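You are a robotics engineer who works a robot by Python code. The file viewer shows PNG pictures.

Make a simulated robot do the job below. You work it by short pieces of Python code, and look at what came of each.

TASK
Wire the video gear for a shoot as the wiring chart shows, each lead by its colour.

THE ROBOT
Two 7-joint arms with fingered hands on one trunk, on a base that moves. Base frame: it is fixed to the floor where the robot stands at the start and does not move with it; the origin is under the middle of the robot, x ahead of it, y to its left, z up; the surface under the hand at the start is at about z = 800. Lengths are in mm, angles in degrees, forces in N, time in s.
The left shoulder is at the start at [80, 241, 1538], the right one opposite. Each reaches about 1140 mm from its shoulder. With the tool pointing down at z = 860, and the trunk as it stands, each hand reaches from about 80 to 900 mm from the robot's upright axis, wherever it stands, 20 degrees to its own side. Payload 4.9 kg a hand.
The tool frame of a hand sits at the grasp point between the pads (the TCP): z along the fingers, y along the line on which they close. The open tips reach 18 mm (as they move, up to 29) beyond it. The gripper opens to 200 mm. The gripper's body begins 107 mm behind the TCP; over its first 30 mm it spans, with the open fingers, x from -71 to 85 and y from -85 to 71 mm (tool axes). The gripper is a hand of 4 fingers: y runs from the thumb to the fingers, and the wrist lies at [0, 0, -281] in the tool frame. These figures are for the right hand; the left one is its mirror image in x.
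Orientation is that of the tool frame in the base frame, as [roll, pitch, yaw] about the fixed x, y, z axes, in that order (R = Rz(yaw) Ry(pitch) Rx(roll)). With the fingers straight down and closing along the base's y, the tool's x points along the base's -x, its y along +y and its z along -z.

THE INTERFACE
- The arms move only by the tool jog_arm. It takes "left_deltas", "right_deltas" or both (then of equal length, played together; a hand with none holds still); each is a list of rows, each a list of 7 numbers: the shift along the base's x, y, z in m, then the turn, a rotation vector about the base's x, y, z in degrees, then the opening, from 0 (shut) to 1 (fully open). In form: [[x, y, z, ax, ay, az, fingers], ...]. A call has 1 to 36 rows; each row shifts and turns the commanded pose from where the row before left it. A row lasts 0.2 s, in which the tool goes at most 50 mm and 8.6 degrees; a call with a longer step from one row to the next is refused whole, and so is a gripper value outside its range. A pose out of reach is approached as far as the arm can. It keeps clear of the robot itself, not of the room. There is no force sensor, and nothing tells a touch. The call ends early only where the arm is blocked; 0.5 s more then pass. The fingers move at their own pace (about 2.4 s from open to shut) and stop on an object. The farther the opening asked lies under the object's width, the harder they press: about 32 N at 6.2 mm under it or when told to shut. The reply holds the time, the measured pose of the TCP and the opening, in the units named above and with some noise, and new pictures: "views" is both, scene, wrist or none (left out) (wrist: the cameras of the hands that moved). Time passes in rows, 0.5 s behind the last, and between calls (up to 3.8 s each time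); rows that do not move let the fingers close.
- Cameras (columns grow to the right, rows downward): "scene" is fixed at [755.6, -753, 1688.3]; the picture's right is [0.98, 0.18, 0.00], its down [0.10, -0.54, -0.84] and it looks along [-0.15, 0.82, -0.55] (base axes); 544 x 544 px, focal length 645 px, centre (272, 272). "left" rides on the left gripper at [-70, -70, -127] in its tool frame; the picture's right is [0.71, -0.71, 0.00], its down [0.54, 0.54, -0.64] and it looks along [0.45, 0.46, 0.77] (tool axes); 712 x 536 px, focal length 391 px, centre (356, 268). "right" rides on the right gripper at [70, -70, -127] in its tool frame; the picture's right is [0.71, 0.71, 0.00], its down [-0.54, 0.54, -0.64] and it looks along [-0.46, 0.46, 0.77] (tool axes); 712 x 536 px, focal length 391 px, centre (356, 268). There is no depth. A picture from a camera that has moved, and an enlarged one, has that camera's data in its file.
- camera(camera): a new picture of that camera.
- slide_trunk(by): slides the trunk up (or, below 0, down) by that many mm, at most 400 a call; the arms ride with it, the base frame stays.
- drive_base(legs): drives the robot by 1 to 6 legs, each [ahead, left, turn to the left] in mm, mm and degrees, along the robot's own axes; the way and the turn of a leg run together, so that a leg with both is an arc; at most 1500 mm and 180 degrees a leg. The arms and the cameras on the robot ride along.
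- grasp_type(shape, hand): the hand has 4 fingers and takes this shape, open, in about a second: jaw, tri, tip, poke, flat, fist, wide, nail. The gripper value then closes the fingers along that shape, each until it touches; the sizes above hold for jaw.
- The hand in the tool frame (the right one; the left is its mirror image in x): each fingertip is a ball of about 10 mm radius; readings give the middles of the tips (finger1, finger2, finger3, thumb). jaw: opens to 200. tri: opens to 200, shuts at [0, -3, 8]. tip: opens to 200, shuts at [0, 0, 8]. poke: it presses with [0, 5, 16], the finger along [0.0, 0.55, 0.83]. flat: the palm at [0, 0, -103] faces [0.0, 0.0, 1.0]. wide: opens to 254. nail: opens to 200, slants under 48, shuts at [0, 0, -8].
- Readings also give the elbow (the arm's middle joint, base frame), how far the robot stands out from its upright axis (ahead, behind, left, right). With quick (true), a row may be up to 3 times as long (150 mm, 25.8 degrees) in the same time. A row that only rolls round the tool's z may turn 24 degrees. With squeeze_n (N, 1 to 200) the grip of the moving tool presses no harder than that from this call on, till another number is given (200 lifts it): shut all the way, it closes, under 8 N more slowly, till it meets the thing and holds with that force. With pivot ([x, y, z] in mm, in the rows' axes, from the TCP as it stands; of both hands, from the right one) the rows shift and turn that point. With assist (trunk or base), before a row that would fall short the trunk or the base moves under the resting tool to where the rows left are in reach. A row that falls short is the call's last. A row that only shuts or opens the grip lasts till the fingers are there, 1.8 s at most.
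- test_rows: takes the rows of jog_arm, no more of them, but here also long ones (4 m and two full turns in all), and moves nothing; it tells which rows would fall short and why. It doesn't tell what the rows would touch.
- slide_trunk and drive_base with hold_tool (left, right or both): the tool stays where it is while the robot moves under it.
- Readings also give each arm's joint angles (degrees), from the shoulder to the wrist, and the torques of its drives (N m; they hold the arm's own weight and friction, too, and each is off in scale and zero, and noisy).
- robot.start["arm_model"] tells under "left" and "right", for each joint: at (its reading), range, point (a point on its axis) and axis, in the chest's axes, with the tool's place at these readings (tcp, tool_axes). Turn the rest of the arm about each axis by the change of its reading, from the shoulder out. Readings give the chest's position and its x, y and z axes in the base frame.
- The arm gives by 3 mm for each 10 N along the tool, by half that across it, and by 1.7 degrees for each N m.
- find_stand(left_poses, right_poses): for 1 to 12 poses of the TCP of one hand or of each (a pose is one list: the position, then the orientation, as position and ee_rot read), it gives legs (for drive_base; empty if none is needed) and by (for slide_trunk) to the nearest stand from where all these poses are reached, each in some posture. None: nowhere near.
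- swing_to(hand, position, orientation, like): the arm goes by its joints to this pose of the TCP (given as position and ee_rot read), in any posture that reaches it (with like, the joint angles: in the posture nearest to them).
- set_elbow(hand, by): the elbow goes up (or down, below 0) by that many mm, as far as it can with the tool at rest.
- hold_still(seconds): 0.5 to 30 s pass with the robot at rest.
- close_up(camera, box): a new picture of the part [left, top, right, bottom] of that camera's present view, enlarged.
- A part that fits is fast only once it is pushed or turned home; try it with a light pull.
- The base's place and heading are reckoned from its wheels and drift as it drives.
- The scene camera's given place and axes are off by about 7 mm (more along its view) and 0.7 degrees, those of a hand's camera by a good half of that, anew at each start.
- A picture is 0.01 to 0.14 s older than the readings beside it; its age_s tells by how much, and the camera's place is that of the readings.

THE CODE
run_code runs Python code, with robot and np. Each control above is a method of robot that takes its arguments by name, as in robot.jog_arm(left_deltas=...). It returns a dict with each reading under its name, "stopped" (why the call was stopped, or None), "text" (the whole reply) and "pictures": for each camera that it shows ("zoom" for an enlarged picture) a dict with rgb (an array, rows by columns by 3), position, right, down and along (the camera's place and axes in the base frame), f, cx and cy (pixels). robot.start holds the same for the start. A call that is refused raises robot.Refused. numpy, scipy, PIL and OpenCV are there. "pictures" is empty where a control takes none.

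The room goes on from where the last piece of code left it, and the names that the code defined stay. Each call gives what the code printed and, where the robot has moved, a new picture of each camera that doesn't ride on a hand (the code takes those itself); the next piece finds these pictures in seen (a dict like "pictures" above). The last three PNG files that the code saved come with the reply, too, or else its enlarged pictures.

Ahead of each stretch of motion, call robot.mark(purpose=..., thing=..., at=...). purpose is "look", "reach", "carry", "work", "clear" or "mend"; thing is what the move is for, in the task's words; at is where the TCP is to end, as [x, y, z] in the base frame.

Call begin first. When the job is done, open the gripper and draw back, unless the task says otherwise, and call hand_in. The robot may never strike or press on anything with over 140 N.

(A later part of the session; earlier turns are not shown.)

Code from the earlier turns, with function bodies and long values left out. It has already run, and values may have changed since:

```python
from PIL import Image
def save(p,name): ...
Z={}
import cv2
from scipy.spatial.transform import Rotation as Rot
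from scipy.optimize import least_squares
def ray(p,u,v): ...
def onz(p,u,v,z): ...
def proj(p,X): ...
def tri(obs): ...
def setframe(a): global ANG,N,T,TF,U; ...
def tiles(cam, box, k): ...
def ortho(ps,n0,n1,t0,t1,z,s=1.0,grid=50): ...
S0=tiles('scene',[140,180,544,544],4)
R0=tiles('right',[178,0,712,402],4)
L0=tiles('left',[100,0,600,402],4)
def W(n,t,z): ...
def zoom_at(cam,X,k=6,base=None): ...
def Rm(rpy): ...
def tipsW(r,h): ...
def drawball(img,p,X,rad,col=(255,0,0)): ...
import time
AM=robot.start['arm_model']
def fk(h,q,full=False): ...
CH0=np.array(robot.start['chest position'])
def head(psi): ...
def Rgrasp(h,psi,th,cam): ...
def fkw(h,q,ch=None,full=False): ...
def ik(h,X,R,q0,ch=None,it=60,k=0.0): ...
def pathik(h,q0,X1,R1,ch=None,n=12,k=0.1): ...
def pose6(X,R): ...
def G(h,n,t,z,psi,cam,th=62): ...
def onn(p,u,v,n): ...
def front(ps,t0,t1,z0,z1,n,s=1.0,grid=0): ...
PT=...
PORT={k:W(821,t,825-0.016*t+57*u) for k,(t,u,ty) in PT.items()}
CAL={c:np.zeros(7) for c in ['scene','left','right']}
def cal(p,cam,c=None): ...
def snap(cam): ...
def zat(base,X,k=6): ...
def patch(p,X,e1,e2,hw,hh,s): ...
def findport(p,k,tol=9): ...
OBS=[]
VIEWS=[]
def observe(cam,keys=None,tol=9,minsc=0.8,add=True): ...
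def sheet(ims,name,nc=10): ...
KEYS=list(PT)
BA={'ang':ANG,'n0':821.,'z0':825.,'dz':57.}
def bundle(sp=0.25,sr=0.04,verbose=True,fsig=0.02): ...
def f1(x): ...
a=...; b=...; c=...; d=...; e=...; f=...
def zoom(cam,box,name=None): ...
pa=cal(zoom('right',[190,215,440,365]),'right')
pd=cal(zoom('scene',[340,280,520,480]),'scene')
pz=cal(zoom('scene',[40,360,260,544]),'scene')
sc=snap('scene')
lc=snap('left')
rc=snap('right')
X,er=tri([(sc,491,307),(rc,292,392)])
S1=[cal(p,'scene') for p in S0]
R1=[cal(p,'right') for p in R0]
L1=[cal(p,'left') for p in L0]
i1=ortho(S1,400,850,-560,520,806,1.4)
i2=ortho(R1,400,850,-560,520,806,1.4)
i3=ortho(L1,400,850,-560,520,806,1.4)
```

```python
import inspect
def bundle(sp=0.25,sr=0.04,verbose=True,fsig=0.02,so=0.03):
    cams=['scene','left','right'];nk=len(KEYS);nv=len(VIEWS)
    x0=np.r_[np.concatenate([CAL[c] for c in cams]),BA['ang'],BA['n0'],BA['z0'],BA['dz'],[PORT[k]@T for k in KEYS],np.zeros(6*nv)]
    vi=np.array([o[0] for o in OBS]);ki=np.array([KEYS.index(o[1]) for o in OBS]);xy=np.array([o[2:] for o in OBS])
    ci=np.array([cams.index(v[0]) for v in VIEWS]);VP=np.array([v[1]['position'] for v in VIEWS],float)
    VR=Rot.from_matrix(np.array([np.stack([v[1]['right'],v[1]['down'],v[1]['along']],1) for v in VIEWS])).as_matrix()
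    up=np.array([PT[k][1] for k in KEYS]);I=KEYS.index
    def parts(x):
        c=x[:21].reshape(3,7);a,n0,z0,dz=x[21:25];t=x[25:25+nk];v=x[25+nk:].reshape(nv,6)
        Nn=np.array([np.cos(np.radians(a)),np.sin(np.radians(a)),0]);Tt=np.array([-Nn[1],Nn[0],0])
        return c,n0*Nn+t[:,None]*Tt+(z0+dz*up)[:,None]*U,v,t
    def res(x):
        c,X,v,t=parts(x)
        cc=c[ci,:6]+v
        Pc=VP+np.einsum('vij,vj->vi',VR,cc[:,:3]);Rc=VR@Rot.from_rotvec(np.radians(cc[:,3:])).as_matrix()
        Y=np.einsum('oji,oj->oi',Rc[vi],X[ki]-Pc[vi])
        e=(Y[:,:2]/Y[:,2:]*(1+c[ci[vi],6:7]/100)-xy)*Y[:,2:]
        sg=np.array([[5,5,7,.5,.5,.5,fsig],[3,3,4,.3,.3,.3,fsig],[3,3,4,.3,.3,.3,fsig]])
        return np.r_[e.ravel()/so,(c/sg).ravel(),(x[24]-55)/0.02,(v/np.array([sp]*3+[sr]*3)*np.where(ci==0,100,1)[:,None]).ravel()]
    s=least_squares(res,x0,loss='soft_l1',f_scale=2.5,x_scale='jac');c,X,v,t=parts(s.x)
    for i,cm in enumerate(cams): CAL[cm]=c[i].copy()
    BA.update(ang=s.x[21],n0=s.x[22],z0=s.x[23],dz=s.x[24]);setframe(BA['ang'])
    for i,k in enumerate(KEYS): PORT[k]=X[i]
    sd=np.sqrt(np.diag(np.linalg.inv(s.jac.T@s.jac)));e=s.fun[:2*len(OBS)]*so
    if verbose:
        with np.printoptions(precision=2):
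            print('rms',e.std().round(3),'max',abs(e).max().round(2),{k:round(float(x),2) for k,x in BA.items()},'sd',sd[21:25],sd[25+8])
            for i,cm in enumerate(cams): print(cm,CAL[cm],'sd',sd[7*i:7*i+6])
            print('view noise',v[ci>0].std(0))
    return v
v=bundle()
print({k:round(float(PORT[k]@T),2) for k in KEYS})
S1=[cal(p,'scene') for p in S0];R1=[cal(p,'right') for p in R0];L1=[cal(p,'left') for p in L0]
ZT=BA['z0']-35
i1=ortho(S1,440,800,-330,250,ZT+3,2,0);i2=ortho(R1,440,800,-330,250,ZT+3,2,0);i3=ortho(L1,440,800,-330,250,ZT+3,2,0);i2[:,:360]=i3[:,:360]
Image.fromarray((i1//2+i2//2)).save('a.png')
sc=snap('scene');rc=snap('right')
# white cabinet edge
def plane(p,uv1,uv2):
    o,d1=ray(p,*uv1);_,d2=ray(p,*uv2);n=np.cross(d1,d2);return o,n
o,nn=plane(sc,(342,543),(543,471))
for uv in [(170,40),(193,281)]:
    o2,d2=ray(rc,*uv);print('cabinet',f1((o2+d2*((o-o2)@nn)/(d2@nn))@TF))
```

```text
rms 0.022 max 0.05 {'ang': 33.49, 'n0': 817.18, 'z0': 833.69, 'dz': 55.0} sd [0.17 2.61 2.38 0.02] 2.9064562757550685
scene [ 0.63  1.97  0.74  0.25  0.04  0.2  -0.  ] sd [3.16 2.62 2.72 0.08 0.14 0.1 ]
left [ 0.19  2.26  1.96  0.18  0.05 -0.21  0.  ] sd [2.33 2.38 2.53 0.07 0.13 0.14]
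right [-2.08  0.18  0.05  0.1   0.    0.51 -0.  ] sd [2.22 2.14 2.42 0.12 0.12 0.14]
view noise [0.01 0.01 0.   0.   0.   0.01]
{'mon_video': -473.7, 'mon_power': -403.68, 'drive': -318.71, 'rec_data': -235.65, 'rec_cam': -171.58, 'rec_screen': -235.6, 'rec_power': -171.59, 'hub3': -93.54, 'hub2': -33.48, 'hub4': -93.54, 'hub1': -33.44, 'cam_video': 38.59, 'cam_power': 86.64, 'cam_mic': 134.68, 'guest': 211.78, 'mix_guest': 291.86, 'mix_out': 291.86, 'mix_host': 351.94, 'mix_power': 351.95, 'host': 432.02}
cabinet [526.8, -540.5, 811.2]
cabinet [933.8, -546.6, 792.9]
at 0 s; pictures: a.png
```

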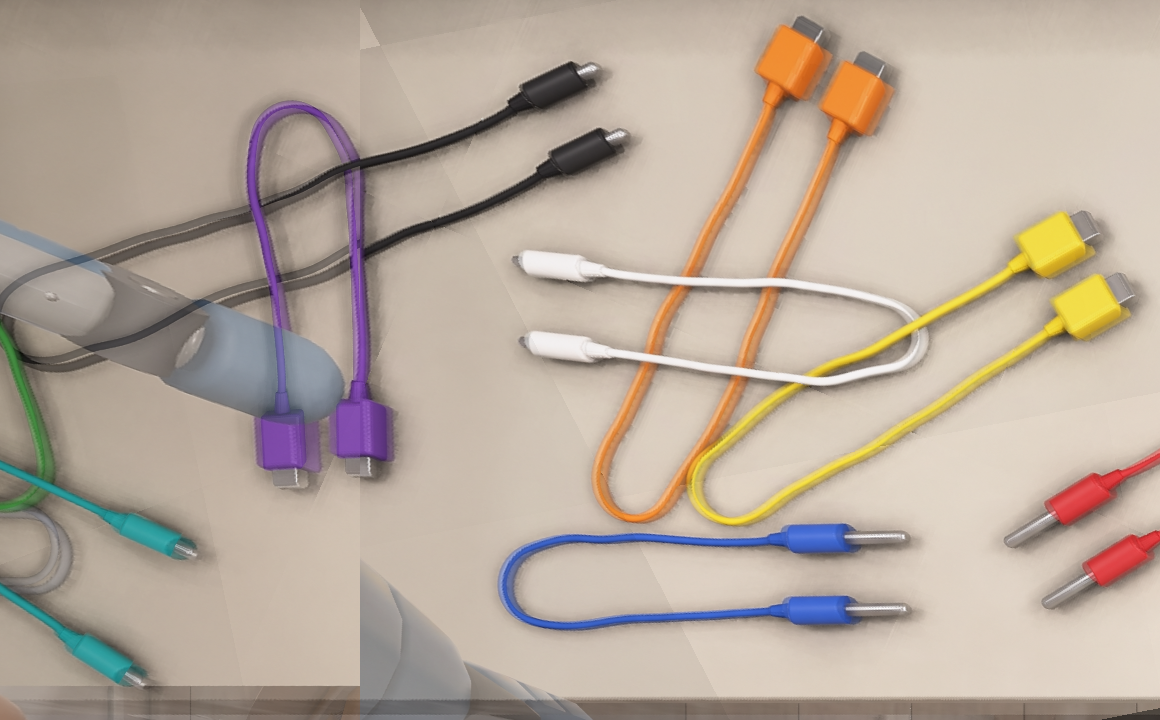

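```python
from scipy.spatial import ConvexHull
from scipy.optimize import minimize
from scipy.ndimage import map_coordinates
DIM={'b':dict(L=28,W=13,H=13,pl=9.5,pw=5.5,ph=5.5),'j':dict(L=28,W=13,H=13,pl=30,pw=6.35,ph=6.35),'m':dict(L=28,W=13,H=13,pl=14,pw=3.5,ph=3.5),
     'h':dict(L=28,W=21,H=13,pl=9,pw=14,ph=4.5),'u':dict(L=28,W=19,H=13,pl=9,pw=12,ph=4.5)}
TYPE=dict(red='j',blue='j',green='m',black='b',white='b',grey='b',teal='b',yellow='h',orange='h',purple='u')
_an=np.linspace(0,2*np.pi,32,endpoint=False)
def ring(x,r): return np.stack([np.full(32,x),r*np.cos(_an),r*np.sin(_an)],1)
def rbox(x0,x1,w,h,c):
    out=[]
    for sx in (0,1):
        for sy in (-1,1):
            for sz in (-1,1):
                cen=np.array([x1-c if sx else x0+c,sy*(w/2-c),sz*(h/2-c)]);sg=np.array([1 if sx else -1,sy,sz])
                for d in [(1,0,0),(0,1,0),(0,0,1),(.707,.707,0),(.707,0,.707),(0,.707,.707),(.577,.577,.577)]: out.append(cen+c*sg*np.array(d))
    return np.array(out)
def parts(ty,D=None):
    D=D or DIM[ty];L=D['L']
    rel=np.vstack([ring(-L,3.7),ring(-L-10,2.6)])
    if ty in 'hu': return [rbox(-L,0,D['W'],D['H'],1.5),rbox(-0.5,D['pl'],D['pw'],D['ph'],0.8),rel]
    r=D['W']/2;pr=D['pw']/2
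    return [np.vstack([ring(-L,r-0.7),ring(-L+0.7,r),ring(-0.7,r),ring(0,r-0.7)]),np.vstack([ring(0,pr)]+[ring(D['pl']-pr*0.8*(1-np.sin(a)),pr*(0.2+0.8*np.cos(a))) for a in np.linspace(0,np.pi/2,5)]),rel]
def plugR(psi,pitch=0,roll=0): return TF@Rot.from_euler('ZYX',[psi,-pitch,roll],degrees=True).as_matrix()
def segdist(P,a,b):
    d=b-a;s=np.clip((P-a)@d/max(d@d,1e-9),0,1);return np.linalg.norm(P-a-s[...,None]*d,axis=-1)
def silh(p,ty,X,R,D=None,caps=(),step=1.0):
    prs=parts(ty,D);eqs=[ConvexHull(v).equations for v in prs];oc=R.T@(p['position']-X);out=[]
    for ip,v in enumerate(prs):
        uv=proj(p,X+v@R.T);hv=ConvexHull(uv).vertices;pxmm=p['f']/np.linalg.norm(oc)
        A=uv[hv];B=np.roll(A,-1,0);ln=np.linalg.norm(B-A,axis=1);cs=np.r_[0,np.cumsum(ln)]
        s=np.arange(0,cs[-1],step*pxmm);i=np.searchsorted(cs,s,'right')-1;fr=((s-cs[i])/np.maximum(ln[i],1e-9))[:,None]
        Pp=v[hv][i]*(1-fr)+np.roll(v[hv],-1,0)[i]*fr;tg=(B-A)[i]/ln[i][:,None];nr=np.stack([tg[:,1],-tg[:,0]],1)
        d=oc-Pp;d/=np.linalg.norm(d,axis=1)[:,None];vis=np.ones(len(Pp),bool)
        for j,eq in enumerate(eqs):
            if j==ip: continue
            num=-(Pp@eq[:,:3].T+eq[:,3]-0.05);den=d@eq[:,:3].T;tt=num/np.where(abs(den)<1e-9,1e-9,den)
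            lo=np.where(den<0,tt,-1e9).max(1);hi=np.where(den>=0,tt,1e9).min(1);vis&=~((hi>np.maximum(lo,0)) if ip!=0 else ((hi>lo)&((hi>0)|(j==2))))
        if len(caps):
            Q=X+(Pp[:,None]+d[:,None]*np.arange(0,170,3.)[None,:,None])@R.T
            for a_,b_,r_ in caps: vis&=segdist(Q,a_,b_).min(1)>r_
        out.append((Pp[vis],nr[vis],np.full(vis.sum(),ip)))
    return [np.concatenate(z) for z in zip(*out)]
def grads(p,X,sig):
    pxmm=p['f']/np.linalg.norm(p['position']-X);im=np.asarray(p['rgb']).astype(np.float32)
    im=np.log(im+12);lum=im.mean(2,keepdims=True);im=np.concatenate([lum,2*(im-lum)],2)
    im=cv2.GaussianBlur(im,(0,0),max(0.8,sig*pxmm));sc=max(0.8,sig*pxmm)
    return cv2.Sobel(im,-1,1,0)/8*sc,cv2.Sobel(im,-1,0,1)/8*sc
def escore(p,g,uv,nr,cap=0.05):
    mx=(uv[...,0]-0.5).astype(np.float32).reshape(-1,uv.shape[-2]);my=(uv[...,1]-0.5).astype(np.float32).reshape(-1,uv.shape[-2])
    def bl(im):
        x0=np.clip(np.floor(mx).astype(int),0,im.shape[1]-2);y0=np.clip(np.floor(my).astype(int),0,im.shape[0]-2);fx=np.clip(mx-x0,0,1)[...,None];fy=np.clip(my-y0,0,1)[...,None]
        return (im[y0,x0]*(1-fx)+im[y0,x0+1]*fx)*(1-fy)+(im[y0+1,x0]*(1-fx)+im[y0+1,x0+1]*fx)*fy
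    m=np.linalg.norm(bl(g[0])*nr[:,0,None]+bl(g[1])*nr[:,1,None],axis=-1)
    return (m/(m+cap)).sum(-1)
def fitplug(ps,ty,x0,posef,sd,caps=(),nrand=400,prior=0.3,D=None,sigs=(0.6,0.25)):
    x0=np.array(x0,float);sd=np.array(sd,float);x=x0.copy();rng=np.random.default_rng(0)
    for it,sig in enumerate(sigs):
        X,R=posef(x);G_=[grads(p,X,sig) for p in ps];S_=[silh(p,ty,X,R,D,caps) for p in ps];n=sum(len(s[0]) for s in S_)
        def cost(y):
            X,R=posef(x0+y*sd)
            return -sum(escore(p,g,proj(p,X+s[0]@R.T),s[1])[0] for p,g,s in zip(ps,G_,S_) if len(s[0]))+prior*(y@y)
        y=(x-x0)/sd;cands=[y]
        if it==0 and nrand:
            Y=rng.normal(size=(nrand,len(x)))*0.9;cs=[cost(y_) for y_ in Y];cands+=[Y[i] for i in np.argsort(cs)[:4]]
        rs=[minimize(cost,y_,method='Nelder-Mead',options=dict(initial_simplex=np.vstack([y_,y_+np.eye(len(x))*(0.25 if it==0 else 0.08)]),xatol=0.004,fatol=0.02,maxfev=500)) for y_ in cands]
        r=min(rs,key=lambda r:r.fun);x=x0+r.x*sd
    return x,-r.fun/max(n,1)
def overlay(p,ty,X,R,hw=32,size=400,caps=(),extra=(),D=None,cen=None):
    cen=X+R@np.array([-12,0,0]) if cen is None else cen;c=proj(p,cen);pxmm=p['f']/((cen-p['position'])@p['along']);k=size/(2*hw*pxmm)
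    up=proj(p,cen+U*5)-c;a=np.arctan2(up[0],-up[1]) if p.get('cam')!='scene' else 0
    Rr=k*np.array([[np.cos(a),np.sin(a)],[-np.sin(a),np.cos(a)]]);off=size/2-Rr@c
    im=cv2.warpAffine(np.ascontiguousarray(p['rgb']).astype(np.uint8),np.c_[Rr,off+Rr@[0.5,0.5]-0.5],(size,size),flags=cv2.INTER_CUBIC)
    if ty:
        for uv in proj(p,X+silh(p,ty,X,R,D,caps,1.3)[0]@R.T)@Rr.T+off-0.5: cv2.circle(im,(int(uv[0]*16),int(uv[1]*16)),14,(255,0,255),-1,cv2.LINE_AA,4)
    for E in extra:
        for uv in np.atleast_2d(proj(p,E))@Rr.T+off-0.5: cv2.circle(im,(int(uv[0]*16),int(uv[1]*16)),14,(0,255,0),-1,cv2.LINE_AA,4)
    return im
def ontable(ty,free=False):
    def f(x): return W(x[0],x[1],ZT+DIM[ty]['H']/2+(x[3] if free else 0)),plugR(x[2])
    return f
ZT=799.5
bs={c:snap(c) for c in ['scene','left','right']};ims=[];FIT={}
t0=time.time()
for nm,cams,x0 in [('white',('scene','right'),(668,-12,86)),('blue',('scene','right'),(530,-175,-90)),('yellow',('scene','right'),(683,-290,-61)),('black',('scene','right'),(760,-42,-66)),('purple',('scene','left'),(570,66,180))]:
    ty=TYPE[nm];ps=[zat(bs[c],ontable(ty)(x0)[0]) for c in cams]
    x,s=fitplug(ps,ty,list(x0)+[0],ontable(ty,True),[2.5,2.5,4,1.5]);print(nm,f1(x),round(s,2),round(time.time()-t0,1));FIT[nm]=(x,ps)
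    ims.append([overlay(p,ty,*ontable(ty,True)(x),size=330,hw=36) for p in ps])
sheet([i[0] for i in ims]+[i[1] for i in ims],'a.png',5)
```

```text
white [669.7, -13.8, 83.7, -6.4] 0.45 3.0
blue [531.3, -173.5, -88.9, -4.5] 0.71 5.8
yellow [684.8, -288.0, -61.0, -6.1] 0.65 8.7
black [762.5, -39.8, -67.0, -5.6] 0.65 11.6
purple [571.9, 71.6, 180.3, -6.0] 0.68 14.6
at 0 s; pictures: a.png
```

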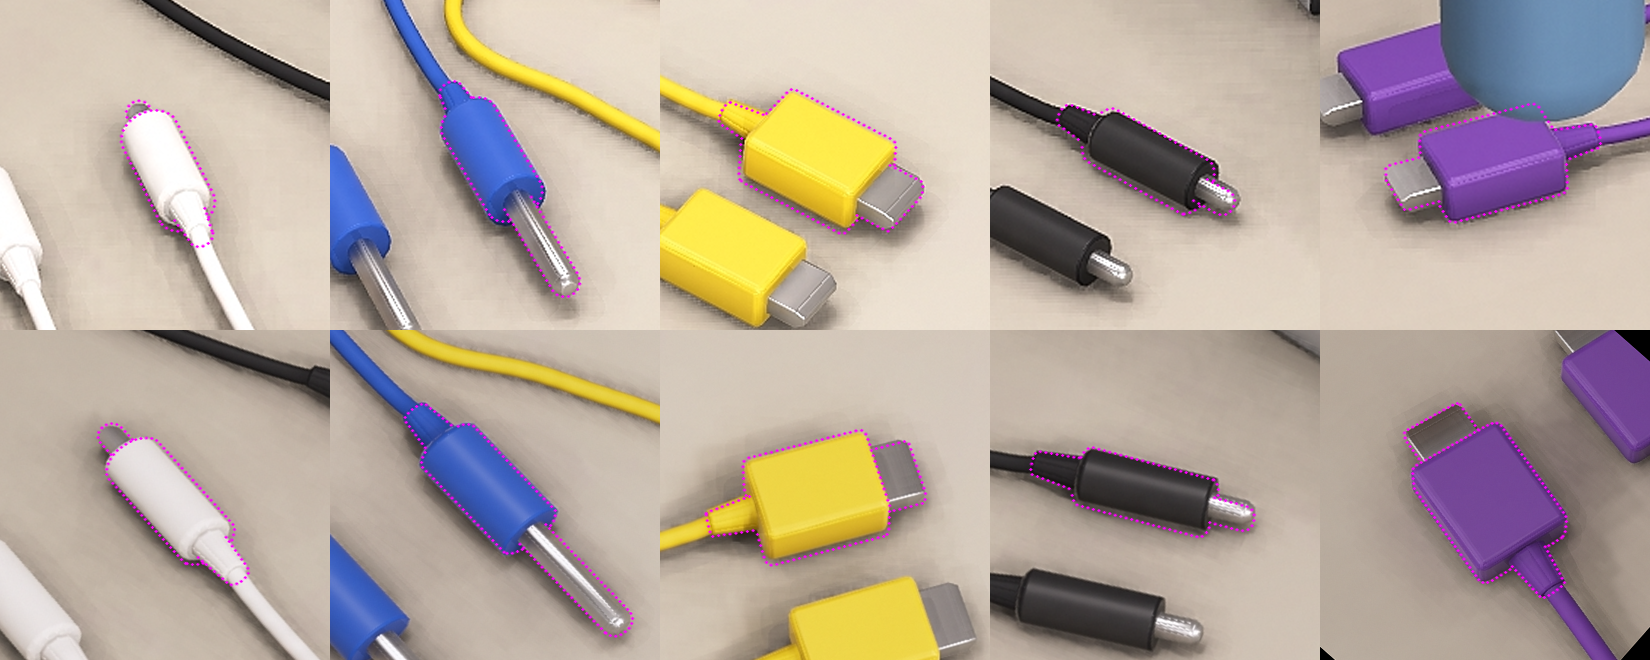

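```python
def fitdims(ps,ty,x,posef,keys,sig=0.2):
    X,R=posef(x);G_=[grads(p,X,sig) for p in ps];D0=DIM[ty];n=len(x)
    def mk(y):
        D=dict(D0)
        for k,v in zip(keys,y[n:]): D[k]=D0[k]+v
        if ty not in 'hu': D['H']=D['W']
        return D
    def cost(y):
        X,R=posef(np.array(x)+y[:n]);D=mk(y);c=0
        for p,g in zip(ps,G_):
            s=silh(p,ty,X,R,D,(),0.7);c-=escore(p,g,proj(p,X+s[0]@R.T),s[1])[0]/len(s[0])
        return c
    best=None
    for y0 in (np.zeros(n+len(keys)),np.r_[np.zeros(n),[-1 if k!='pl' else 0 for k in keys]]):
        r=minimize(cost,y0,method='Nelder-Mead',options=dict(initial_simplex=np.vstack([y0,y0-np.eye(len(y0))*0.6]),xatol=0.03,fatol=1e-3,maxfev=500))
        if best is None or r.fun<best.fun: best=r
    return np.array(x)+best.x[:n],mk(best.x),-best.fun/len(ps)
ims=[]
xg=(768,298,15,-6);psg=[zat(bs[c],ontable('m')(xg)[0]) for c in ('scene','left')];xg,s=fitplug(psg,'m',xg,ontable('m',True),[2.5,2.5,4,1]);FIT['green']=(xg,psg)
for nm in ['black','blue','yellow','purple','green']:
    ty=TYPE[nm];x,ps=FIT[nm]
    x,D,s=fitdims(ps,ty,x,ontable(ty,True),['L','W','H','pl'] if ty in 'hu' else ['L','W','pl']);print(nm,f1(x),{k:round(float(v),1) for k,v in D.items()},round(s,2))
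    ims.append([overlay(p,ty,*ontable(ty,True)(x),size=330,hw=34,D=D) for p in ps])
sheet([i[0] for i in ims]+[i[1] for i in ims],'a.png',5)
```

```text
black [764.4, -38.5, -64.6, -6.3] {'L': 27.2, 'W': 11.7, 'H': 11.7, 'pl': 7.2, 'pw': 5.5, 'ph': 5.5} 0.76
blue [531.5, -173.4, -88.8, -5.1] {'L': 28.2, 'W': 13.7, 'H': 13.7, 'pl': 27.8, 'pw': 6.3, 'ph': 6.3} 0.74
yellow [685.2, -287.8, -60.7, -5.8] {'L': 27.9, 'W': 19.5, 'H': 11.6, 'pl': 8.9, 'pw': 14.0, 'ph': 4.5} 0.79
purple [571.9, 71.7, 180.3, -6.0] {'L': 27.8, 'W': 19.8, 'H': 11.4, 'pl': 8.8, 'pw': 12.0, 'ph': 4.5} 0.73
green [770.6, 303.0, 16.8, -6.7] {'L': 27.9, 'W': 11.6, 'H': 11.6, 'pl': 13.2, 'pw': 3.5, 'ph': 3.5} 0.74
at 0 s; pictures: a.png
```

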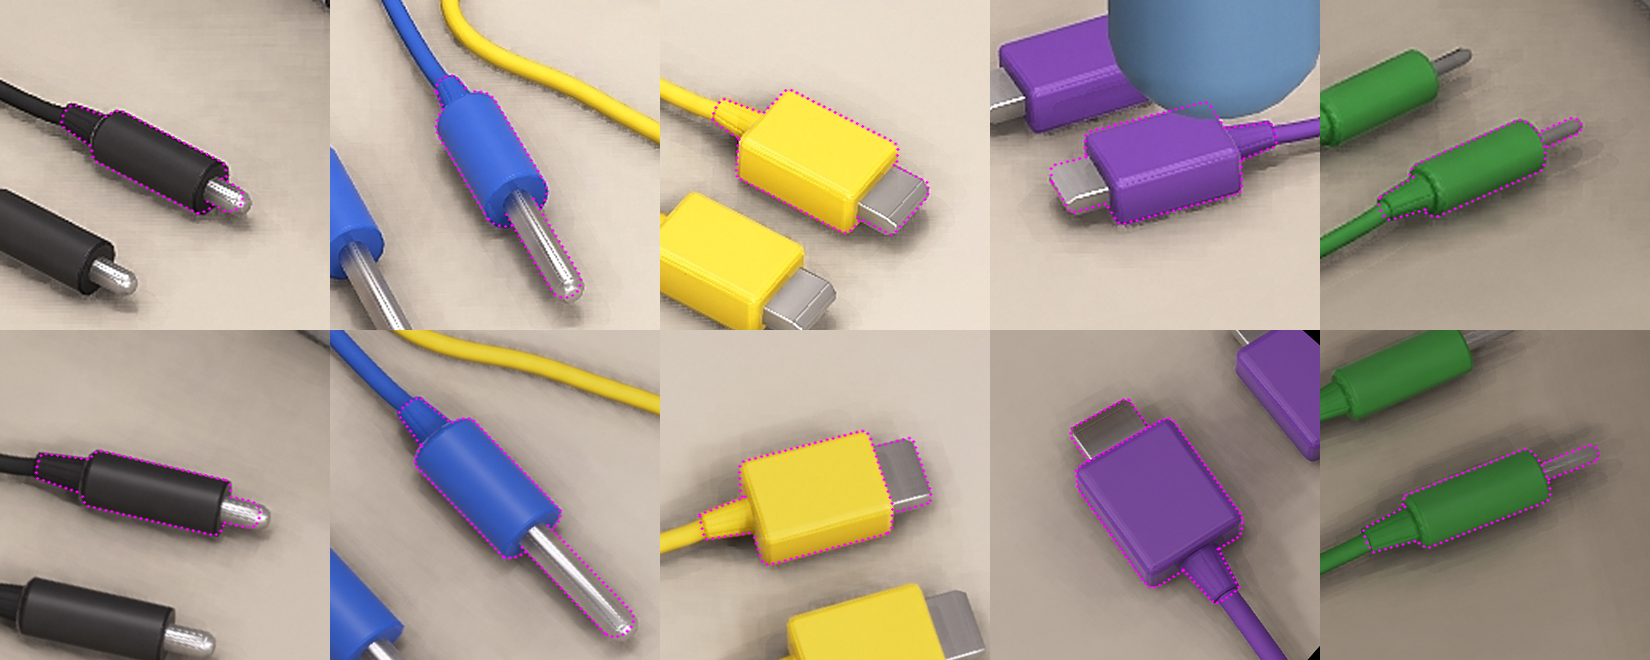

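```python
for k in 'bm': DIM[k].update(W=12,H=12)
DIM['j'].update(W=14,H=14)
for k in 'hu': DIM[k].update(W=20,H=12)
ZT=BA['z0']-40
CAMS={'left':'R','right':'L'}
def tipz(r): return 19-119+np.sqrt(119**2-(r-60)**2)
def phat(h,cam=None):
    R=Rgrasp(h,0,90,cam or CAMS[h]);return R.T@U
def mid(h,g,cam=None):
    r=g/2+10;return -r/2**.5*phat(h,cam)+np.array([0,0,tipz(r)])
def gq(q): return 2*(q*2**.5-10)      # opening that puts tip centres q off the middle plane
def gpose(h,M,psi,g,th=62,cam=None):
    R=Rgrasp(h,psi,th,cam or CAMS[h]);return (np.asarray(M)-R@mid(h,g,cam),R,g)
LAST=dict(robot.start)
def upd(r):
    for k,v in r.items():
        if k not in('pictures','text'): LAST[k]=v
    return r
def cur(h): return np.array(LAST[h+'_position'],float),Rm(LAST[h+'_ee_rot'])
def row(A,B): return [float(v) for v in np.r_[(B[0]-A[0])/1000,Rot.from_matrix(B[1]@A[1].T).as_rotvec(degrees=True),np.clip(B[2]/200,0,1)]]
def testto(h,wps,shift=np.zeros(3)):
    ps=[cur(h)+(200,)]+[(w[0]-shift,w[1],w[2]) for w in wps]
    return robot.test_rows(**{h+'_deltas':[row(a,b) for a,b in zip(ps[:-1],ps[1:])]})['text'].split('\n')
for shift in [np.array([0,0,-170.]),np.array([120,0,-150.])]:
    print('shift',shift)
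    for h,nm,n,t,psi in [('right','W',668,-37,85),('right','cam_power',793,87,0),('right','mon',793,-474,0),('right','red',560,-295,122),('right','orange',745,-170,-22),('right','yellow',675,-268,-61),
       ('left','yellow',675,-268,-61),('left','rec',793,-236,0),('left','hub3',793,-94,0),('left','mix',793,352,0),('left','grey',530,390,95),('left','blue',531,-150,-89),('left','purple',595,72,0)]:
        tx=testto(h,[gpose(h,W(n,t,ZT+(40 if n>790 else 10)),psi,40)],shift)
        print(h,nm,[x[:230] for x in tx if 'fingertips' not in x])
```

```text
shift [   0.    0. -170.]
right W ['every row is in reach']
right cam_power ['every row is in reach']
right mon ['every row is in reach']
right red ['right hand would fall short: row 1 (row 1: the arm is stretched; short by 19.0 mm and 5.0 degrees; the last pose is in reach with the trunk moved by -100.0 mm; with assist the robot looks for a place from which the rows are in rea']
right orange ['every row is in reach']
right yellow ['every row is in reach']
left yellow ['every row is in reach']
left rec ['left hand would fall short: row 1 (row 1: joint 1 at its end (1 is at the shoulder); short by 221.0 mm and 39.0 degrees; the last pose is in reach with the trunk moved by 50.0 mm; with assist the robot looks for a place from which']
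left hub3 ['every row is in reach']
left mix ['every row is in reach']
left grey ['left hand would fall short: row 1 (row 1: joint 2, 6 at its end (1 is at the shoulder); short by 178.0 mm and 51.0 degrees; another posture of the arm reaches the last pose; with assist the robot looks for a place from which the r']
left blue ['every row is in reach']
left purple ['every row is in reach']
shift [ 120.    0. -150.]
right W ['every row is in reach']
right cam_power ['every row is in reach']
right mon ['every row is in reach']
right red ['every row is in reach']
right orange ['every row is in reach']
right yellow ['every row is in reach']
left yellow ['every row is in reach']
left rec ['every row is in reach']
left hub3 ['every row is in reach']
left mix ['every row is in reach']
left grey ['left hand would fall short: row 1 (row 1: joint 2, 6 at its end (1 is at the shoulder); short by 219.0 mm and 48.0 degrees; another posture of the arm reaches the last pose; with assist the robot looks for a place from which the r']
left blue ['every row is in reach']
left purple ['every row is in reach']
at 0 s; pictures: scene
```

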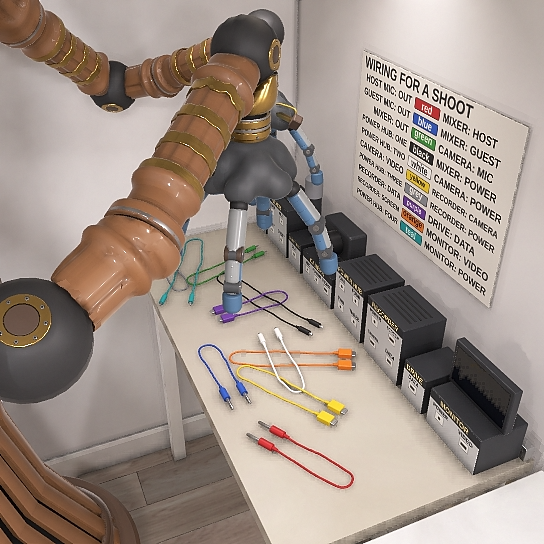

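```python
ch=CH0+[120,0,-150]
wt=np.array([0.7071*np.sin(np.radians(54)),0.7071*np.sin(np.radians(54)),np.cos(np.radians(54))])
def lookR(d,roll):
    d=d/np.linalg.norm(d);e=np.cross(d,U);e/=np.linalg.norm(e)
    ez=np.array([0,0,1.])-wt*wt[2];ez/=np.linalg.norm(ez)
    dn=np.cross(d,e);w=np.cos(np.radians(roll))*dn+np.sin(np.radians(roll))*e
    return np.stack([d,w,np.cross(d,w)],1)@np.stack([wt,ez,np.cross(wt,ez)],1).T
X0l,R0l=cur('left')
for C in [(470,330,1230),(520,320,1200)]:
  for roll in [-120,-90,-60,-30,0,30,60,90]:
    Cw=W(*C);R=lookR(W(720,-90,820)-Cw,roll);X=Cw-R@np.array([-70,-70,-127.])
    q,e=pathik('left',AM['left']['at'],X,R,ch,k=0.1);P=fkw('left',q,ch,True)[2]
    tips=(X+np.array([[110,0,8],[-110,0,8],[0,110,8],[0,-110,8]])@R.T)@TF
    print(C,roll,'rot',round(np.degrees(Rot.from_matrix(R@R0l.T).magnitude())),q.round(),round(e),'elb',(P[3]@TF).round(),'wr',(P[5]@TF).round(),'tcp',(X@TF).round(),'tips z',tips[:,2].min().round(),'t',tips[:,1].min().round(),tips[:,1].max().round())
```

```text
(470, 330, 1230) -120 rot 127 [ 77. -30.  33. 147. 101. -82. 117.] 19 elb [145. -26. 984.] wr [ 301.  319. 1153.] tcp [ 571.  236. 1148.] tips z 1038.0 t 127.0 340.0
(470, 330, 1230) -90 rot 144 [ 84. -26.  30. 147.  85. -86. 139.] 116 elb [178. -24. 972.] wr [ 299.  325. 1161.] tcp [ 569.  251. 1131.] tips z 1028.0 t 143.0 359.0
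(470, 330, 1230) -60 rot 162 [  71.   -4.   42.  143.   65. -115.  168.] 226 elb [279. 110. 941.] wr [ 346.  402. 1227.] tcp [ 556.  260. 1113.] tips z 1033.0 t 170.0 353.0
(470, 330, 1230) -30 rot 180 [ -42.  -66.   98.  144.   75. -108.  -90.] 175 elb [ 236.  500. 1214.] wr [ 567.  309. 1375.] tcp [ 537.  261. 1101.] tips z 1054.0 t 175.0 350.0
(470, 330, 1230) 0 rot 161 [ -44.  -66.   96.  146.   86. -116.  -61.] 70 elb [ 252.  499. 1208.] wr [ 570.  283. 1364.] tcp [ 516.  253. 1096.] tips z 1083.0 t 147.0 360.0
(470, 330, 1230) 30 rot 143 [ -44.  -66.   93.  142.  102. -114.  -38.] 32 elb [ 250.  501. 1212.] wr [ 586.  299. 1348.] tcp [ 499.  238. 1101.] tips z 1054.0 t 129.0 344.0
(470, 330, 1230) 60 rot 127 [ -44.  -65.   91.  130.  120. -115.  -22.] 0 elb [ 252.  497. 1202.] wr [ 632.  367. 1306.] tcp [ 490.  221. 1113.] tips z 1033.0 t 126.0 307.0
(470, 330, 1230) 90 rot 114 [ -38.  -60.   87.  122.  134. -112.   -6.] 0 elb [ 216.  471. 1165.] wr [ 623.  430. 1237.] tcp [ 492.  205. 1131.] tips z 1028.0 t 138.0 260.0
(520, 320, 1200) -120 rot 125 [ 44. -41.  42. 145. 100. -57. 113.] 0 elb [  27.   70. 1033.] wr [ 349.  310. 1136.] tcp [ 613.  217. 1118.] tips z 1008.0 t 111.0 318.0
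(520, 320, 1200) -90 rot 140 [ 63. -32.  32. 147.  77. -72. 141.] 88 elb [112.   8. 989.] wr [ 354.  306. 1146.] tcp [ 612.  233. 1101.] tips z 998.0 t 124.0 341.0
(520, 320, 1200) -60 rot 157 [ 102.   -7.   -4.  144.   51. -110.  170.] 182 elb [298.  77. 940.] wr [ 428.  358. 1215.] tcp [ 601.  243. 1084.] tips z 1004.0 t 148.0 340.0
(520, 320, 1200) -30 rot 176 [  72.  -12.   23.  147.   32. -112.  165.] 286 elb [246.  69. 943.] wr [ 420.  333. 1212.] tcp [ 581.  245. 1071.] tips z 1024.0 t 163.0 330.0
(520, 320, 1200) 0 rot 166 [ -52.  -66.   91.  146.   79. -114.  -59.] 29 elb [ 306.  503. 1211.] wr [ 593.  234. 1345.] tcp [ 560.  239. 1067.] tips z 1054.0 t 135.0 343.0
(520, 320, 1200) 30 rot 148 [ -51.  -66.   90.  138.   97. -113.  -42.] 29 elb [ 301.  500. 1205.] wr [ 634.  280. 1319.] tcp [ 541.  226. 1071.] tips z 1024.0 t 116.0 332.0
(520, 320, 1200) 60 rot 131 [ -52.  -65.   89.  125.  116. -114.  -26.] 0 elb [ 307.  497. 1197.] wr [ 684.  344. 1277.] tcp [ 531.  209. 1084.] tips z 1004.0 t 110.0 300.0
(520, 320, 1200) 90 rot 117 [ -46.  -58.   87.  116.  130. -113.   -8.] 0 elb [ 275.  470. 1150.] wr [ 681.  407. 1206.] tcp [ 532.  194. 1101.] tips z 998.0 t 119.0 256.0
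at 0 s; pictures: none, as the robot has not moved
```

```python
for M,psi,th in [((720,320,1020),0,62),((700,300,1050),-15,50),((740,300,1060),0,55)]:
    X,R,g=gpose('left',W(*M),psi,40,th)
    for k in (0.0,0.1):
        q,e=pathik('left',AM['left']['at'],X,R,ch,k=k);P=fkw('left',q,ch,True)[2]
        print(M,psi,th,k,q.round(),round(e),'elb',(P[3]@TF).round(),'wr',(P[5]@TF).round())
robot.mark(purpose='reach',thing='the leads on the table',at=[709,3,1215])
r=upd(robot.drive_base(legs=[[120,0,0]]));print(r['text'])
```

```text
(720, 320, 1020) 0 62 0.0 [-16. -66.  59. 143.  22. -35.  79.] 10 elb [  66.  419. 1190.] wr [ 469.  320. 1178.]
(720, 320, 1020) 0 62 0.1 [ -1. -45.  61. 143.  42. -49.  45.] 10 elb [  72.  293. 1059.] wr [ 469.  320. 1178.]
(700, 300, 1050) -15 50 0.0 [-18. -57.  79. 143.  63. -60.  42.] 0 elb [ 100.  403. 1135.] wr [ 494.  355. 1256.]
(700, 300, 1050) -15 50 0.1 [-14. -41.  83. 143.  62. -75.  34.] 0 elb [ 137.  333. 1047.] wr [ 494.  355. 1256.]
(740, 300, 1060) 0 55 0.0 [-26. -66.  71. 147.  32. -52.  81.] 11 elb [ 130.  460. 1198.] wr [ 510.  300. 1247.]
(740, 300, 1060) 0 55 0.1 [-20. -49.  75. 147.  39. -63.  62.] 11 elb [ 136.  379. 1086.] wr [ 510.  300. 1247.]
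time_s: 1.4
left_position: [646.4, 457.5, 1131.8]
left_ee_rot: [-180.0, -0.3, 179.8]
left_finger_gap: 199.8
left_shape: jaw
left_fingertips: [[-109.3, -0.2, 8.3], [-0.7, 110.0, 8.4], [110.0, -0.1, 7.9], [1.2, -110.2, 8.1]]
left_joint angles: [-95.0, -50.3, 99.5, 120.5, 57.3, -115.6, 114.4]
left_joint torques: [0.7, -23.4, 9.0, 8.47, 0.42, 0.05, 0.19]
left_elbow: [274.9, 580.3, 1256.5]
right_position: [711.1, 0.8, 1215.1]
right_ee_rot: [-179.9, -0.3, 179.7]
right_finger_gap: 199.6
right_shape: jaw
right_fingertips: [[109.9, 0.2, 7.8], [-0.3, 108.5, 8.5], [-108.0, -0.3, 7.8], [0.8, -110.2, 7.6]]
right_joint angles: [23.1, 61.3, -71.3, 111.0, 67.1, -115.7, -12.3]
right_joint torques: [0.77, 29.74, 9.91, 8.94, 0.32, -0.07, 0.06]
right_elbow: [582.1, -363.1, 1336.5]
trunk travel left (down, up): [-556.0, 284.0]
robot x, y, heading: [122.2, 0.5, -0.5]
stands out: [710.0, 300.0, 677.0, 440.0]
chest position: [133.4, 3.1, 1537.3]
chest axes: [[1.0, -0.004, -0.0076], [0.004, 1.0, -0.0017], [0.0076, 0.0017, 1.0]]
at 1 s; pictures: scene
```

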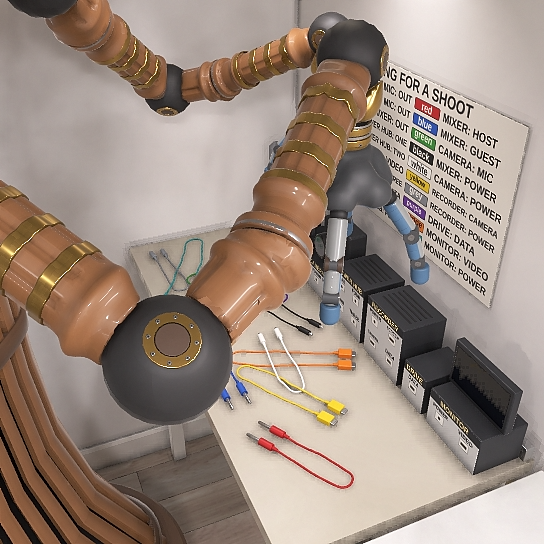

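```python
def camoff(h):
    p=robot.camera(camera=h)['pictures'][h];X,R=cur(h)
    return [round(float(v),2) for v in R.T@(p['position']-X)]
allims=[]
for cam in ['right','left']:
    res,ims=observe(cam,minsc=0.85);allims+=ims;print(cam,camoff(cam),{k:f1(v[1:]) for k,v in res.items()})
sheet(allims,'a.png')
```

```text
right [68.0, -68.67, -125.93] {'mon_video': [0.6, -2.2], 'mon_power': [1.0, -2.1], 'drive': [1.4, -1.9], 'rec_data': [1.8, -1.8], 'rec_cam': [2.1, -1.7], 'rec_screen': [1.8, -1.5], 'rec_power': [2.0, -1.4], 'hub3': [2.4, -1.6], 'hub2': [2.6, -1.5], 'hub4': [2.4, -1.3], 'hub1': [2.6, -1.3], 'cam_video': [2.8, -1.4], 'cam_power': [3.0, -1.3]}
left [-69.77, -68.75, -127.47] {}
at 1 s; pictures: a.png
```

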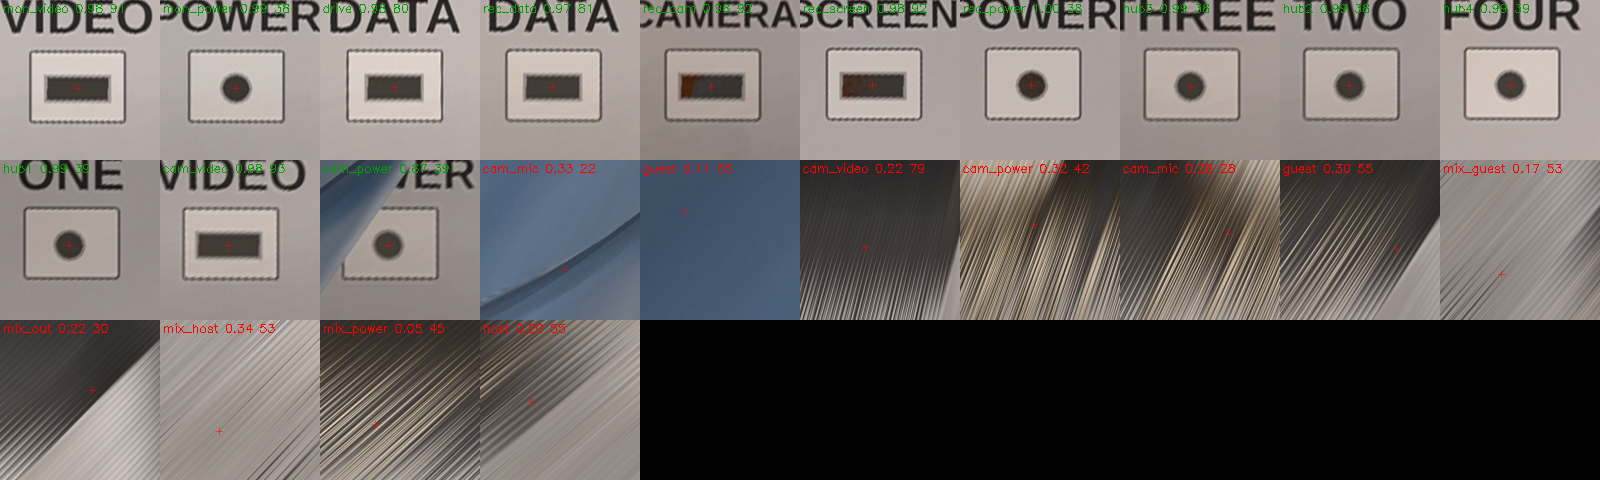

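```python
def chest(): return np.array(LAST['chest position'],float)
def boxes():
    z=ZT
    return [('table',450,950,-522,468,z-30,z),('row',817,920,-510,465,z,z+82),('rec/hub',817,920,-270,-3,z,z+140),('mixer',817,920,260,385,z,z+140),
            ('lens',825,930,55,120,z,z+160),('cambody',870,935,20,150,z,z+190),('gmic',850,925,178,246,z,z+300),('hmic',850,925,398,466,z,z+300),('screen',865,915,-512,-365,z,z+215),
            ('cabinet',400,950,-1200,-540,0,z+20),('lwall',-1000,2000,490,2000,0,3000),('bwall',950,2000,-2000,2000,0,3000)]
def handcaps(h,X,R,g,rf=12):
    r=g/2+10;out=[]
    for d in np.array([[1,0,0],[0,1,0],[-1,0,0],[0,-1,0.]]):
        tp=X+R@(d*r+[0,0,tipz(r)]);kn=tp-R[:,2]*14;bs_=X+R@(d*60+[0,0,-112]);out+=[(tp,kn,rf),(kn,bs_,rf)]
    return out
def armballs(h,X,R,g,P=None):
    B=[]
    for d in np.array([[1,0,0],[0,1,0],[-1,0,0],[0,-1,0.]]):
        B.append((X+R@(d*50+[0,0,-130]),24,'palm'));r=g/2+10
        for f in (0.3,0.6,1): B.append((X+R@(d*(r+(60-r)*f)+[0,0,tipz(r)*(1-f)-112*f]),12,'finger'))
    B+=[(X+R@[0,0,-150],52,'palm'),(X+R@[0,0,-215],42,'wrist'),(X+R@[0,0,-281],45,'wrist'),(X+R@[70*(1 if h=='right' else -1),-70,-132],20,'camera')]
    if P is not None:
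        B+=[(P[5]+(P[3]-P[5])*f,50,'forearm') for f in (.2,.4,.6,.8)]+[(P[3],58,'elbow')]+[(P[3]+(P[1]-P[3])*f,55,'upper') for f in (.25,.5,.75)]
    return B
def clear(B,skip=()):
    C=np.array([b[0] for b in B])@TF;r=np.array([b[1] for b in B]);best=(1e9,'','')
    for nm,n0,n1,t0,t1,z0,z1 in boxes():
        if nm in skip: continue
        d=np.linalg.norm(np.maximum(np.maximum([n0,t0,z0]-C,C-[n1,t1,z1]),0),axis=1)-r;i=d.argmin()
        if d[i]<best[0]: best=(round(float(d[i])),B[i][2],nm)
    return best
def qballs(h,q,g,ch=None):
    X,R,P,A=fkw(h,q,chest() if ch is None else ch,True);return armballs(h,X,R,g,P)
def postures(h,X,R,ch=None,n=40,seed=0):
    rng=np.random.default_rng(seed);rg=np.array(AM[h]['range'],float);out=[]
    for i in range(n):
        q,e=ik(h,X,R,rg.mean(1)+np.ptp(rg,axis=1)*rng.uniform(-.35,.35,7),chest() if ch is None else ch,it=50)
        if e<1: out.append(q)
    return out
def margin(h,q): rg=np.array(AM[h]['range'],float);return np.minimum(q-rg[:,0],rg[:,1]-q).min()
q0=np.array(LAST['left_joint angles'])
X,R,g=gpose('left',W(720,290,1010+130),-10,200,55)
res=[]
for q in postures('left',X,R,n=60):
    cl=min(clear(qballs('left',q0+(q-q0)*s,200)) for s in np.linspace(0,1,12))
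    res.append((np.abs(q-q0).max(),q.round(),round(margin('left',q)),cl,(fkw('left',q,chest(),True)[2][3]@TF).round()))
for r in sorted(res,key=lambda r:r[0])[:14]: print(r)
```

```text
(np.float64(69.6859891887265), array([-25., -63.,  71., 141.,  45., -46.,  61.]), 3, (-36, 'elbow', 'lwall'), array([ 137.,  443., 1322.]))
(np.float64(70.29348282810619), array([-25., -61.,  71., 141.,  46., -47.,  59.]), 5, (-31, 'elbow', 'lwall'), array([ 136.,  436., 1311.]))
(np.float64(70.51959897954609), array([-24., -61.,  71., 141.,  46., -48.,  59.]), 5, (-29, 'elbow', 'lwall'), array([ 136.,  433., 1307.]))
(np.float64(70.52084105383095), array([-24., -61.,  71., 141.,  46., -48.,  59.]), 5, (-29, 'elbow', 'lwall'), array([ 136.,  433., 1307.]))
(np.float64(70.76090780716962), array([-26., -64.,  70., 141.,  44., -45.,  63.]), 2, (-40, 'elbow', 'lwall'), array([ 137.,  448., 1331.]))
(np.float64(71.4420983169612), array([-24., -58.,  72., 141.,  47., -50.,  56.]), 6, (-22, 'elbow', 'lwall'), array([ 136.,  422., 1292.]))
(np.float64(71.57375985979988), array([-23., -58.,  72., 141.,  47., -50.,  56.]), 6, (-21, 'elbow', 'lwall'), array([ 136.,  421., 1290.]))
(np.float64(73.32734958024571), array([-22., -53.,  73., 141.,  48., -54.,  52.]), 6, (-8, 'elbow', 'lwall'), array([ 138.,  398., 1261.]))
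(np.float64(78.4548253114838), array([-17., -40.,  76., 141.,  50., -65.,  40.]), 6, (29, 'elbow', 'lwall'), array([ 158.,  326., 1187.]))
(np.float64(80.88356290247083), array([-14., -34.,  77., 141.,  50., -71.,  36.]), 6, (34, 'finger', 'gmic'), array([ 175.,  291., 1160.]))
(np.float64(87.29303455837784), array([ -9., -22.,  78., 141.,  49., -80.,  27.]), 6, (28, 'finger', 'gmic'), array([ 215.,  223., 1119.]))
(np.float64(88.31470297963455), array([ -8., -20.,  78., 141.,  49., -81.,  26.]), 6, (27, 'finger', 'gmic'), array([ 221.,  215., 1115.]))
(np.float64(90.40737675885484), array([ -6., -18.,  77., 141.,  48., -84.,  24.]), 6, (27, 'finger', 'gmic'), array([ 234.,  198., 1108.]))
(np.float64(91.07618450810187), array([ -5., -17.,  77., 141.,  48., -84.,  23.]), 6, (28, 'finger', 'gmic'), array([ 238.,  193., 1106.]))
at 1 s; pictures: none, as the robot has not moved
```

```python
X,R,g=gpose('left',W(715,300,1150),-10,200,55)
q,e=ik('left',X,R,[-13,-32,77,141,50,-72,35],chest());print(q,e,min(clear(qballs('left',q0+(q-q0)*s,200)) for s in np.linspace(0,1,20)))
robot.mark(purpose='clear',thing='room for the right hand over the leads',at=f1(X))
p6=pose6(X,R)
r=upd(robot.swing_to(hand='left',position=p6[:3],orientation=p6[3:],like=f1(q)));print(r['text'])
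print('elbow',f1(np.array(r['left_elbow'])@TF),'target',f1(X))
res,ims=observe('left',minsc=0.85);print(camoff('left'),{k:f1(v[1:]) for k,v in res.items()})
save(snap('left'),'a.png')
```

```text
[-14.4 -32.7  80.4 141.1  52.5 -72.7  34.3] 0.00026363532872079534 (37, 'finger', 'gmic')
time_s: 4.0
left_position: [604.0, 549.7, 1132.2]
left_ee_rot: [178.0, 18.9, 172.1]
left_finger_gap: 199.8
left_shape: jaw
left_fingertips: [[-109.3, -0.2, 8.3], [-0.7, 110.0, 8.4], [110.0, -0.1, 7.9], [1.2, -110.2, 8.1]]
left_joint angles: [-69.3, -51.0, 91.2, 127.4, 54.9, -94.3, 91.5]
left_joint torques: [-1.16, -22.23, 9.5, 8.0, 0.14, 0.85, 0.19]
left_elbow: [121.1, 580.8, 1257.9]
right_position: [708.9, 0.1, 1214.8]
right_ee_rot: [-179.9, -0.1, 179.7]
right_finger_gap: 199.6
right_shape: jaw
right_fingertips: [[109.9, 0.2, 7.8], [-0.3, 108.5, 8.5], [-108.0, -0.3, 7.8], [0.8, -110.2, 7.6]]
right_joint angles: [23.0, 61.4, -71.4, 110.4, 67.0, -115.5, -12.8]
right_joint torques: [0.95, 30.93, 9.78, 7.57, 0.12, 0.12, -0.03]
right_elbow: [583.5, -364.0, 1337.3]
trunk travel left (down, up): [-556.0, 284.0]
robot x, y, heading: [118.5, 0.8, -0.3]
stands out: [708.0, 300.0, 673.0, 439.0]
chest position: [125.6, 2.6, 1537.6]
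chest axes: [[1.0, -0.0054, -0.0032], [0.0054, 1.0, -0.0016], [0.0032, 0.0016, 1.0]]
stopped (left hand): the arm was blocked; the commanded pose is now the measured one
elbow [421.4, 417.6, 1257.9] target [465.7, 659.9, 1218.3]
[-70.7, -69.66, -126.49] {}
at 4 s; pictures: scene, a.png
```

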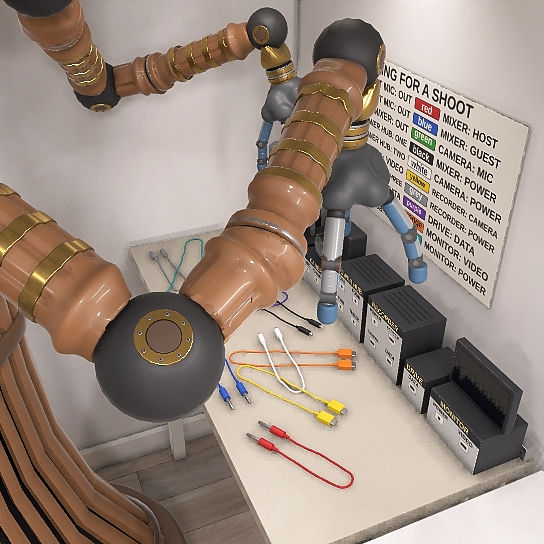

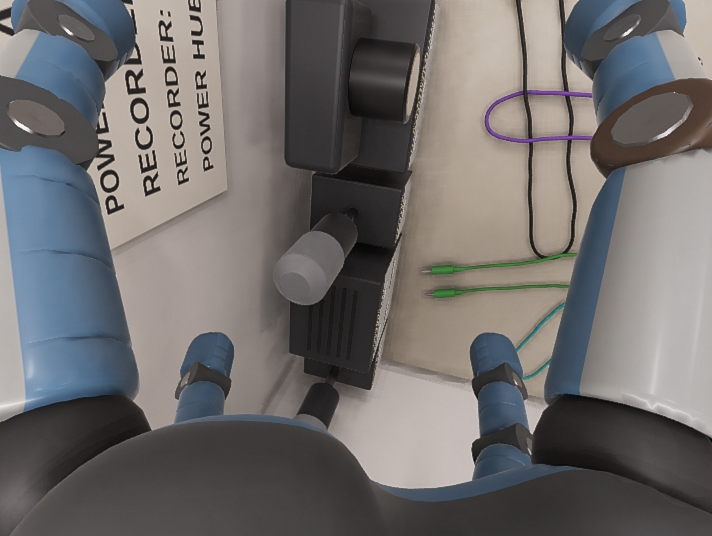

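```python
# drop the view taken while the trunk still swayed
print(len(VIEWS));vid=3
OBS[:]=[o for o in OBS if o[0]<vid];del VIEWS[vid:]
res,ims=observe('right',minsc=0.9);print(camoff('right'),{k:f1(v[1:]) for k,v in res.items()})
CA0=np.array(LAST['chest axes']).T
def swivel(h,q,ch,steps,dq=3):
    X,R=fkw(h,q,ch);q=np.array(q,float);out=[]
    for i in range(abs(steps)):
        Xc,Rc,P,A=fkw(h,q,ch,True);J=np.vstack([np.cross(A,Xc-P).T/300,A.T]);nv=np.linalg.svd(J)[2][-1]
        if i==0:
            e1=fkw(h,q+nv,ch,True)[2][3];nv=nv*np.sign(e1[2]-P[3][2])*np.sign(steps)
        else: nv=nv*np.sign(nv@prev)
        prev=nv;q,e=ik(h,X,R,q+nv*dq,ch);out.append((q.copy(),fkw(h,q,ch,True)[2][3]))
    return out
q0=np.array(LAST['left_joint angles'])
print(f1(fkw('left',q0,chest(),True)[2][3]),LAST['left_elbow'])
for q,E in swivel('left',q0,chest(),-12,6): print(q.round(),(E@TF).round())
def mkrows(start,wps,win=0.4,vmax=220,wmax=38):
    # wps: (X,R,g[,speed]); straight legs, rounded in time
    Ps=[start]+[w[:3] for w in wps];ts=[0]
    for a,b,w in zip(Ps[:-1],Ps[1:],wps):
        v=w[3] if len(w)>3 else vmax
        ts.append(ts[-1]+max(np.linalg.norm(b[0]-a[0])/v,np.degrees(Rot.from_matrix(b[1]@a[1].T).magnitude())/wmax,abs(b[2]-a[2])/80,0.02))
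    n=max(1,int(np.ceil((ts[-1]+win)/0.2-0.05)));ts=np.array(ts)*(n*0.2-win)/ts[-1]
    Q=Rot.from_matrix([p[1] for p in Ps]);from scipy.spatial.transform import Slerp;sl=Slerp(ts,Q)
    Xs=np.array([np.r_[p[0],p[2]] for p in Ps]);out=[start]
    for i in range(1,n+1):
        tt=np.clip(i*0.2-np.linspace(0,win,9),0,ts[-1]);x=np.array([np.interp(tt,ts,Xs[:,j]).mean() for j in range(4)])
        out.append((x[:3],sl(tt).mean().as_matrix(),x[3]))
    return [row(a,b) for a,b in zip(out[:-1],out[1:])],out
GAP={'left':200.,'right':200.}
def est(h):
    p=robot.camera(camera=h)['pictures'][h];s=1 if h=='right' else -1
    Rc=Rot.from_matrix(np.stack([p['right'],p['down'],p['along']],1)).as_matrix();R=Rc@MOUNT[h].T
    return np.array(p['position'])-R@np.array([s*69.4,-69.4,-126.4]),R
MOUNT={}
for h,s in (('right',1),('left',-1)):
    al=np.array([-s*0.4548,0.4548,0.7657]);rt=np.array([1,s,0])/2**.5;MOUNT[h]=np.stack([rt,np.cross(al,rt),al/np.linalg.norm(al)],1)
for h in ('right','left'): X,R=est(h);print(f1(X),LAST[h+'_position'],Rot.from_matrix(R).as_euler('xyz',degrees=True).round(2),LAST[h+'_ee_rot'])
```

```text
4
[69.76, -69.89, -126.36] {'mon_video': [-0.7, -5.4], 'mon_power': [0.0, -5.4], 'drive': [0.9, -5.5], 'rec_data': [1.6, -5.6], 'rec_cam': [2.3, -5.6], 'rec_screen': [1.7, -5.0], 'rec_power': [2.3, -5.0], 'hub3': [3.0, -5.7], 'hub2': [3.6, -5.7], 'hub4': [3.1, -5.1], 'hub1': [3.7, -5.3], 'cam_video': [4.3, -5.8]}
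[118.5, 581.3, 1257.0] [121.1, 580.8, 1257.9]
[-69. -47.  93. 127.  53. -97.  89.] [ 417.  402. 1237.]
[ -70.  -44.   96.  127.   51. -100.   87.] [ 414.  384. 1218.]
[ -71.  -40.   98.  127.   49. -103.   84.] [ 413.  365. 1202.]
[ -71.  -37.  101.  127.   47. -106.   82.] [ 412.  346. 1186.]
[ -73.  -34.  104.  127.   45. -108.   80.] [ 412.  327. 1173.]
[ -74.  -31.  107.  127.   43. -111.   77.] [ 412.  307. 1161.]
[ -76.  -28.  110.  127.   41. -113.   75.] [ 413.  289. 1151.]
[ -78.  -26.  113.  127.   38. -114.   72.] [ 414.  271. 1143.]
[ -80.  -24.  116.  127.   37. -115.   71.] [ 415.  260. 1138.]
[ -79.  -25.  115.  127.   37. -115.   71.] [ 414.  261. 1139.]
[ -79.  -25.  115.  127.   37. -115.   71.] [ 414.  261. 1139.]
[ -79.  -25.  115.  127.   37. -115.   71.] [ 414.  261. 1139.]
[708.4, -0.6, 1214.6] [708.9, 0.1, 1214.8] [-179.8   -0.1  179.8] [-179.9, -0.1, 179.7]
[605.0, 549.4, 1132.8] [604.0, 549.7, 1132.2] [178.   18.8 172.1] [178.0, 18.9, 172.1]
at 4 s; pictures: 274_zoom.png, 275_zoom.png, 276_zoom.png
```

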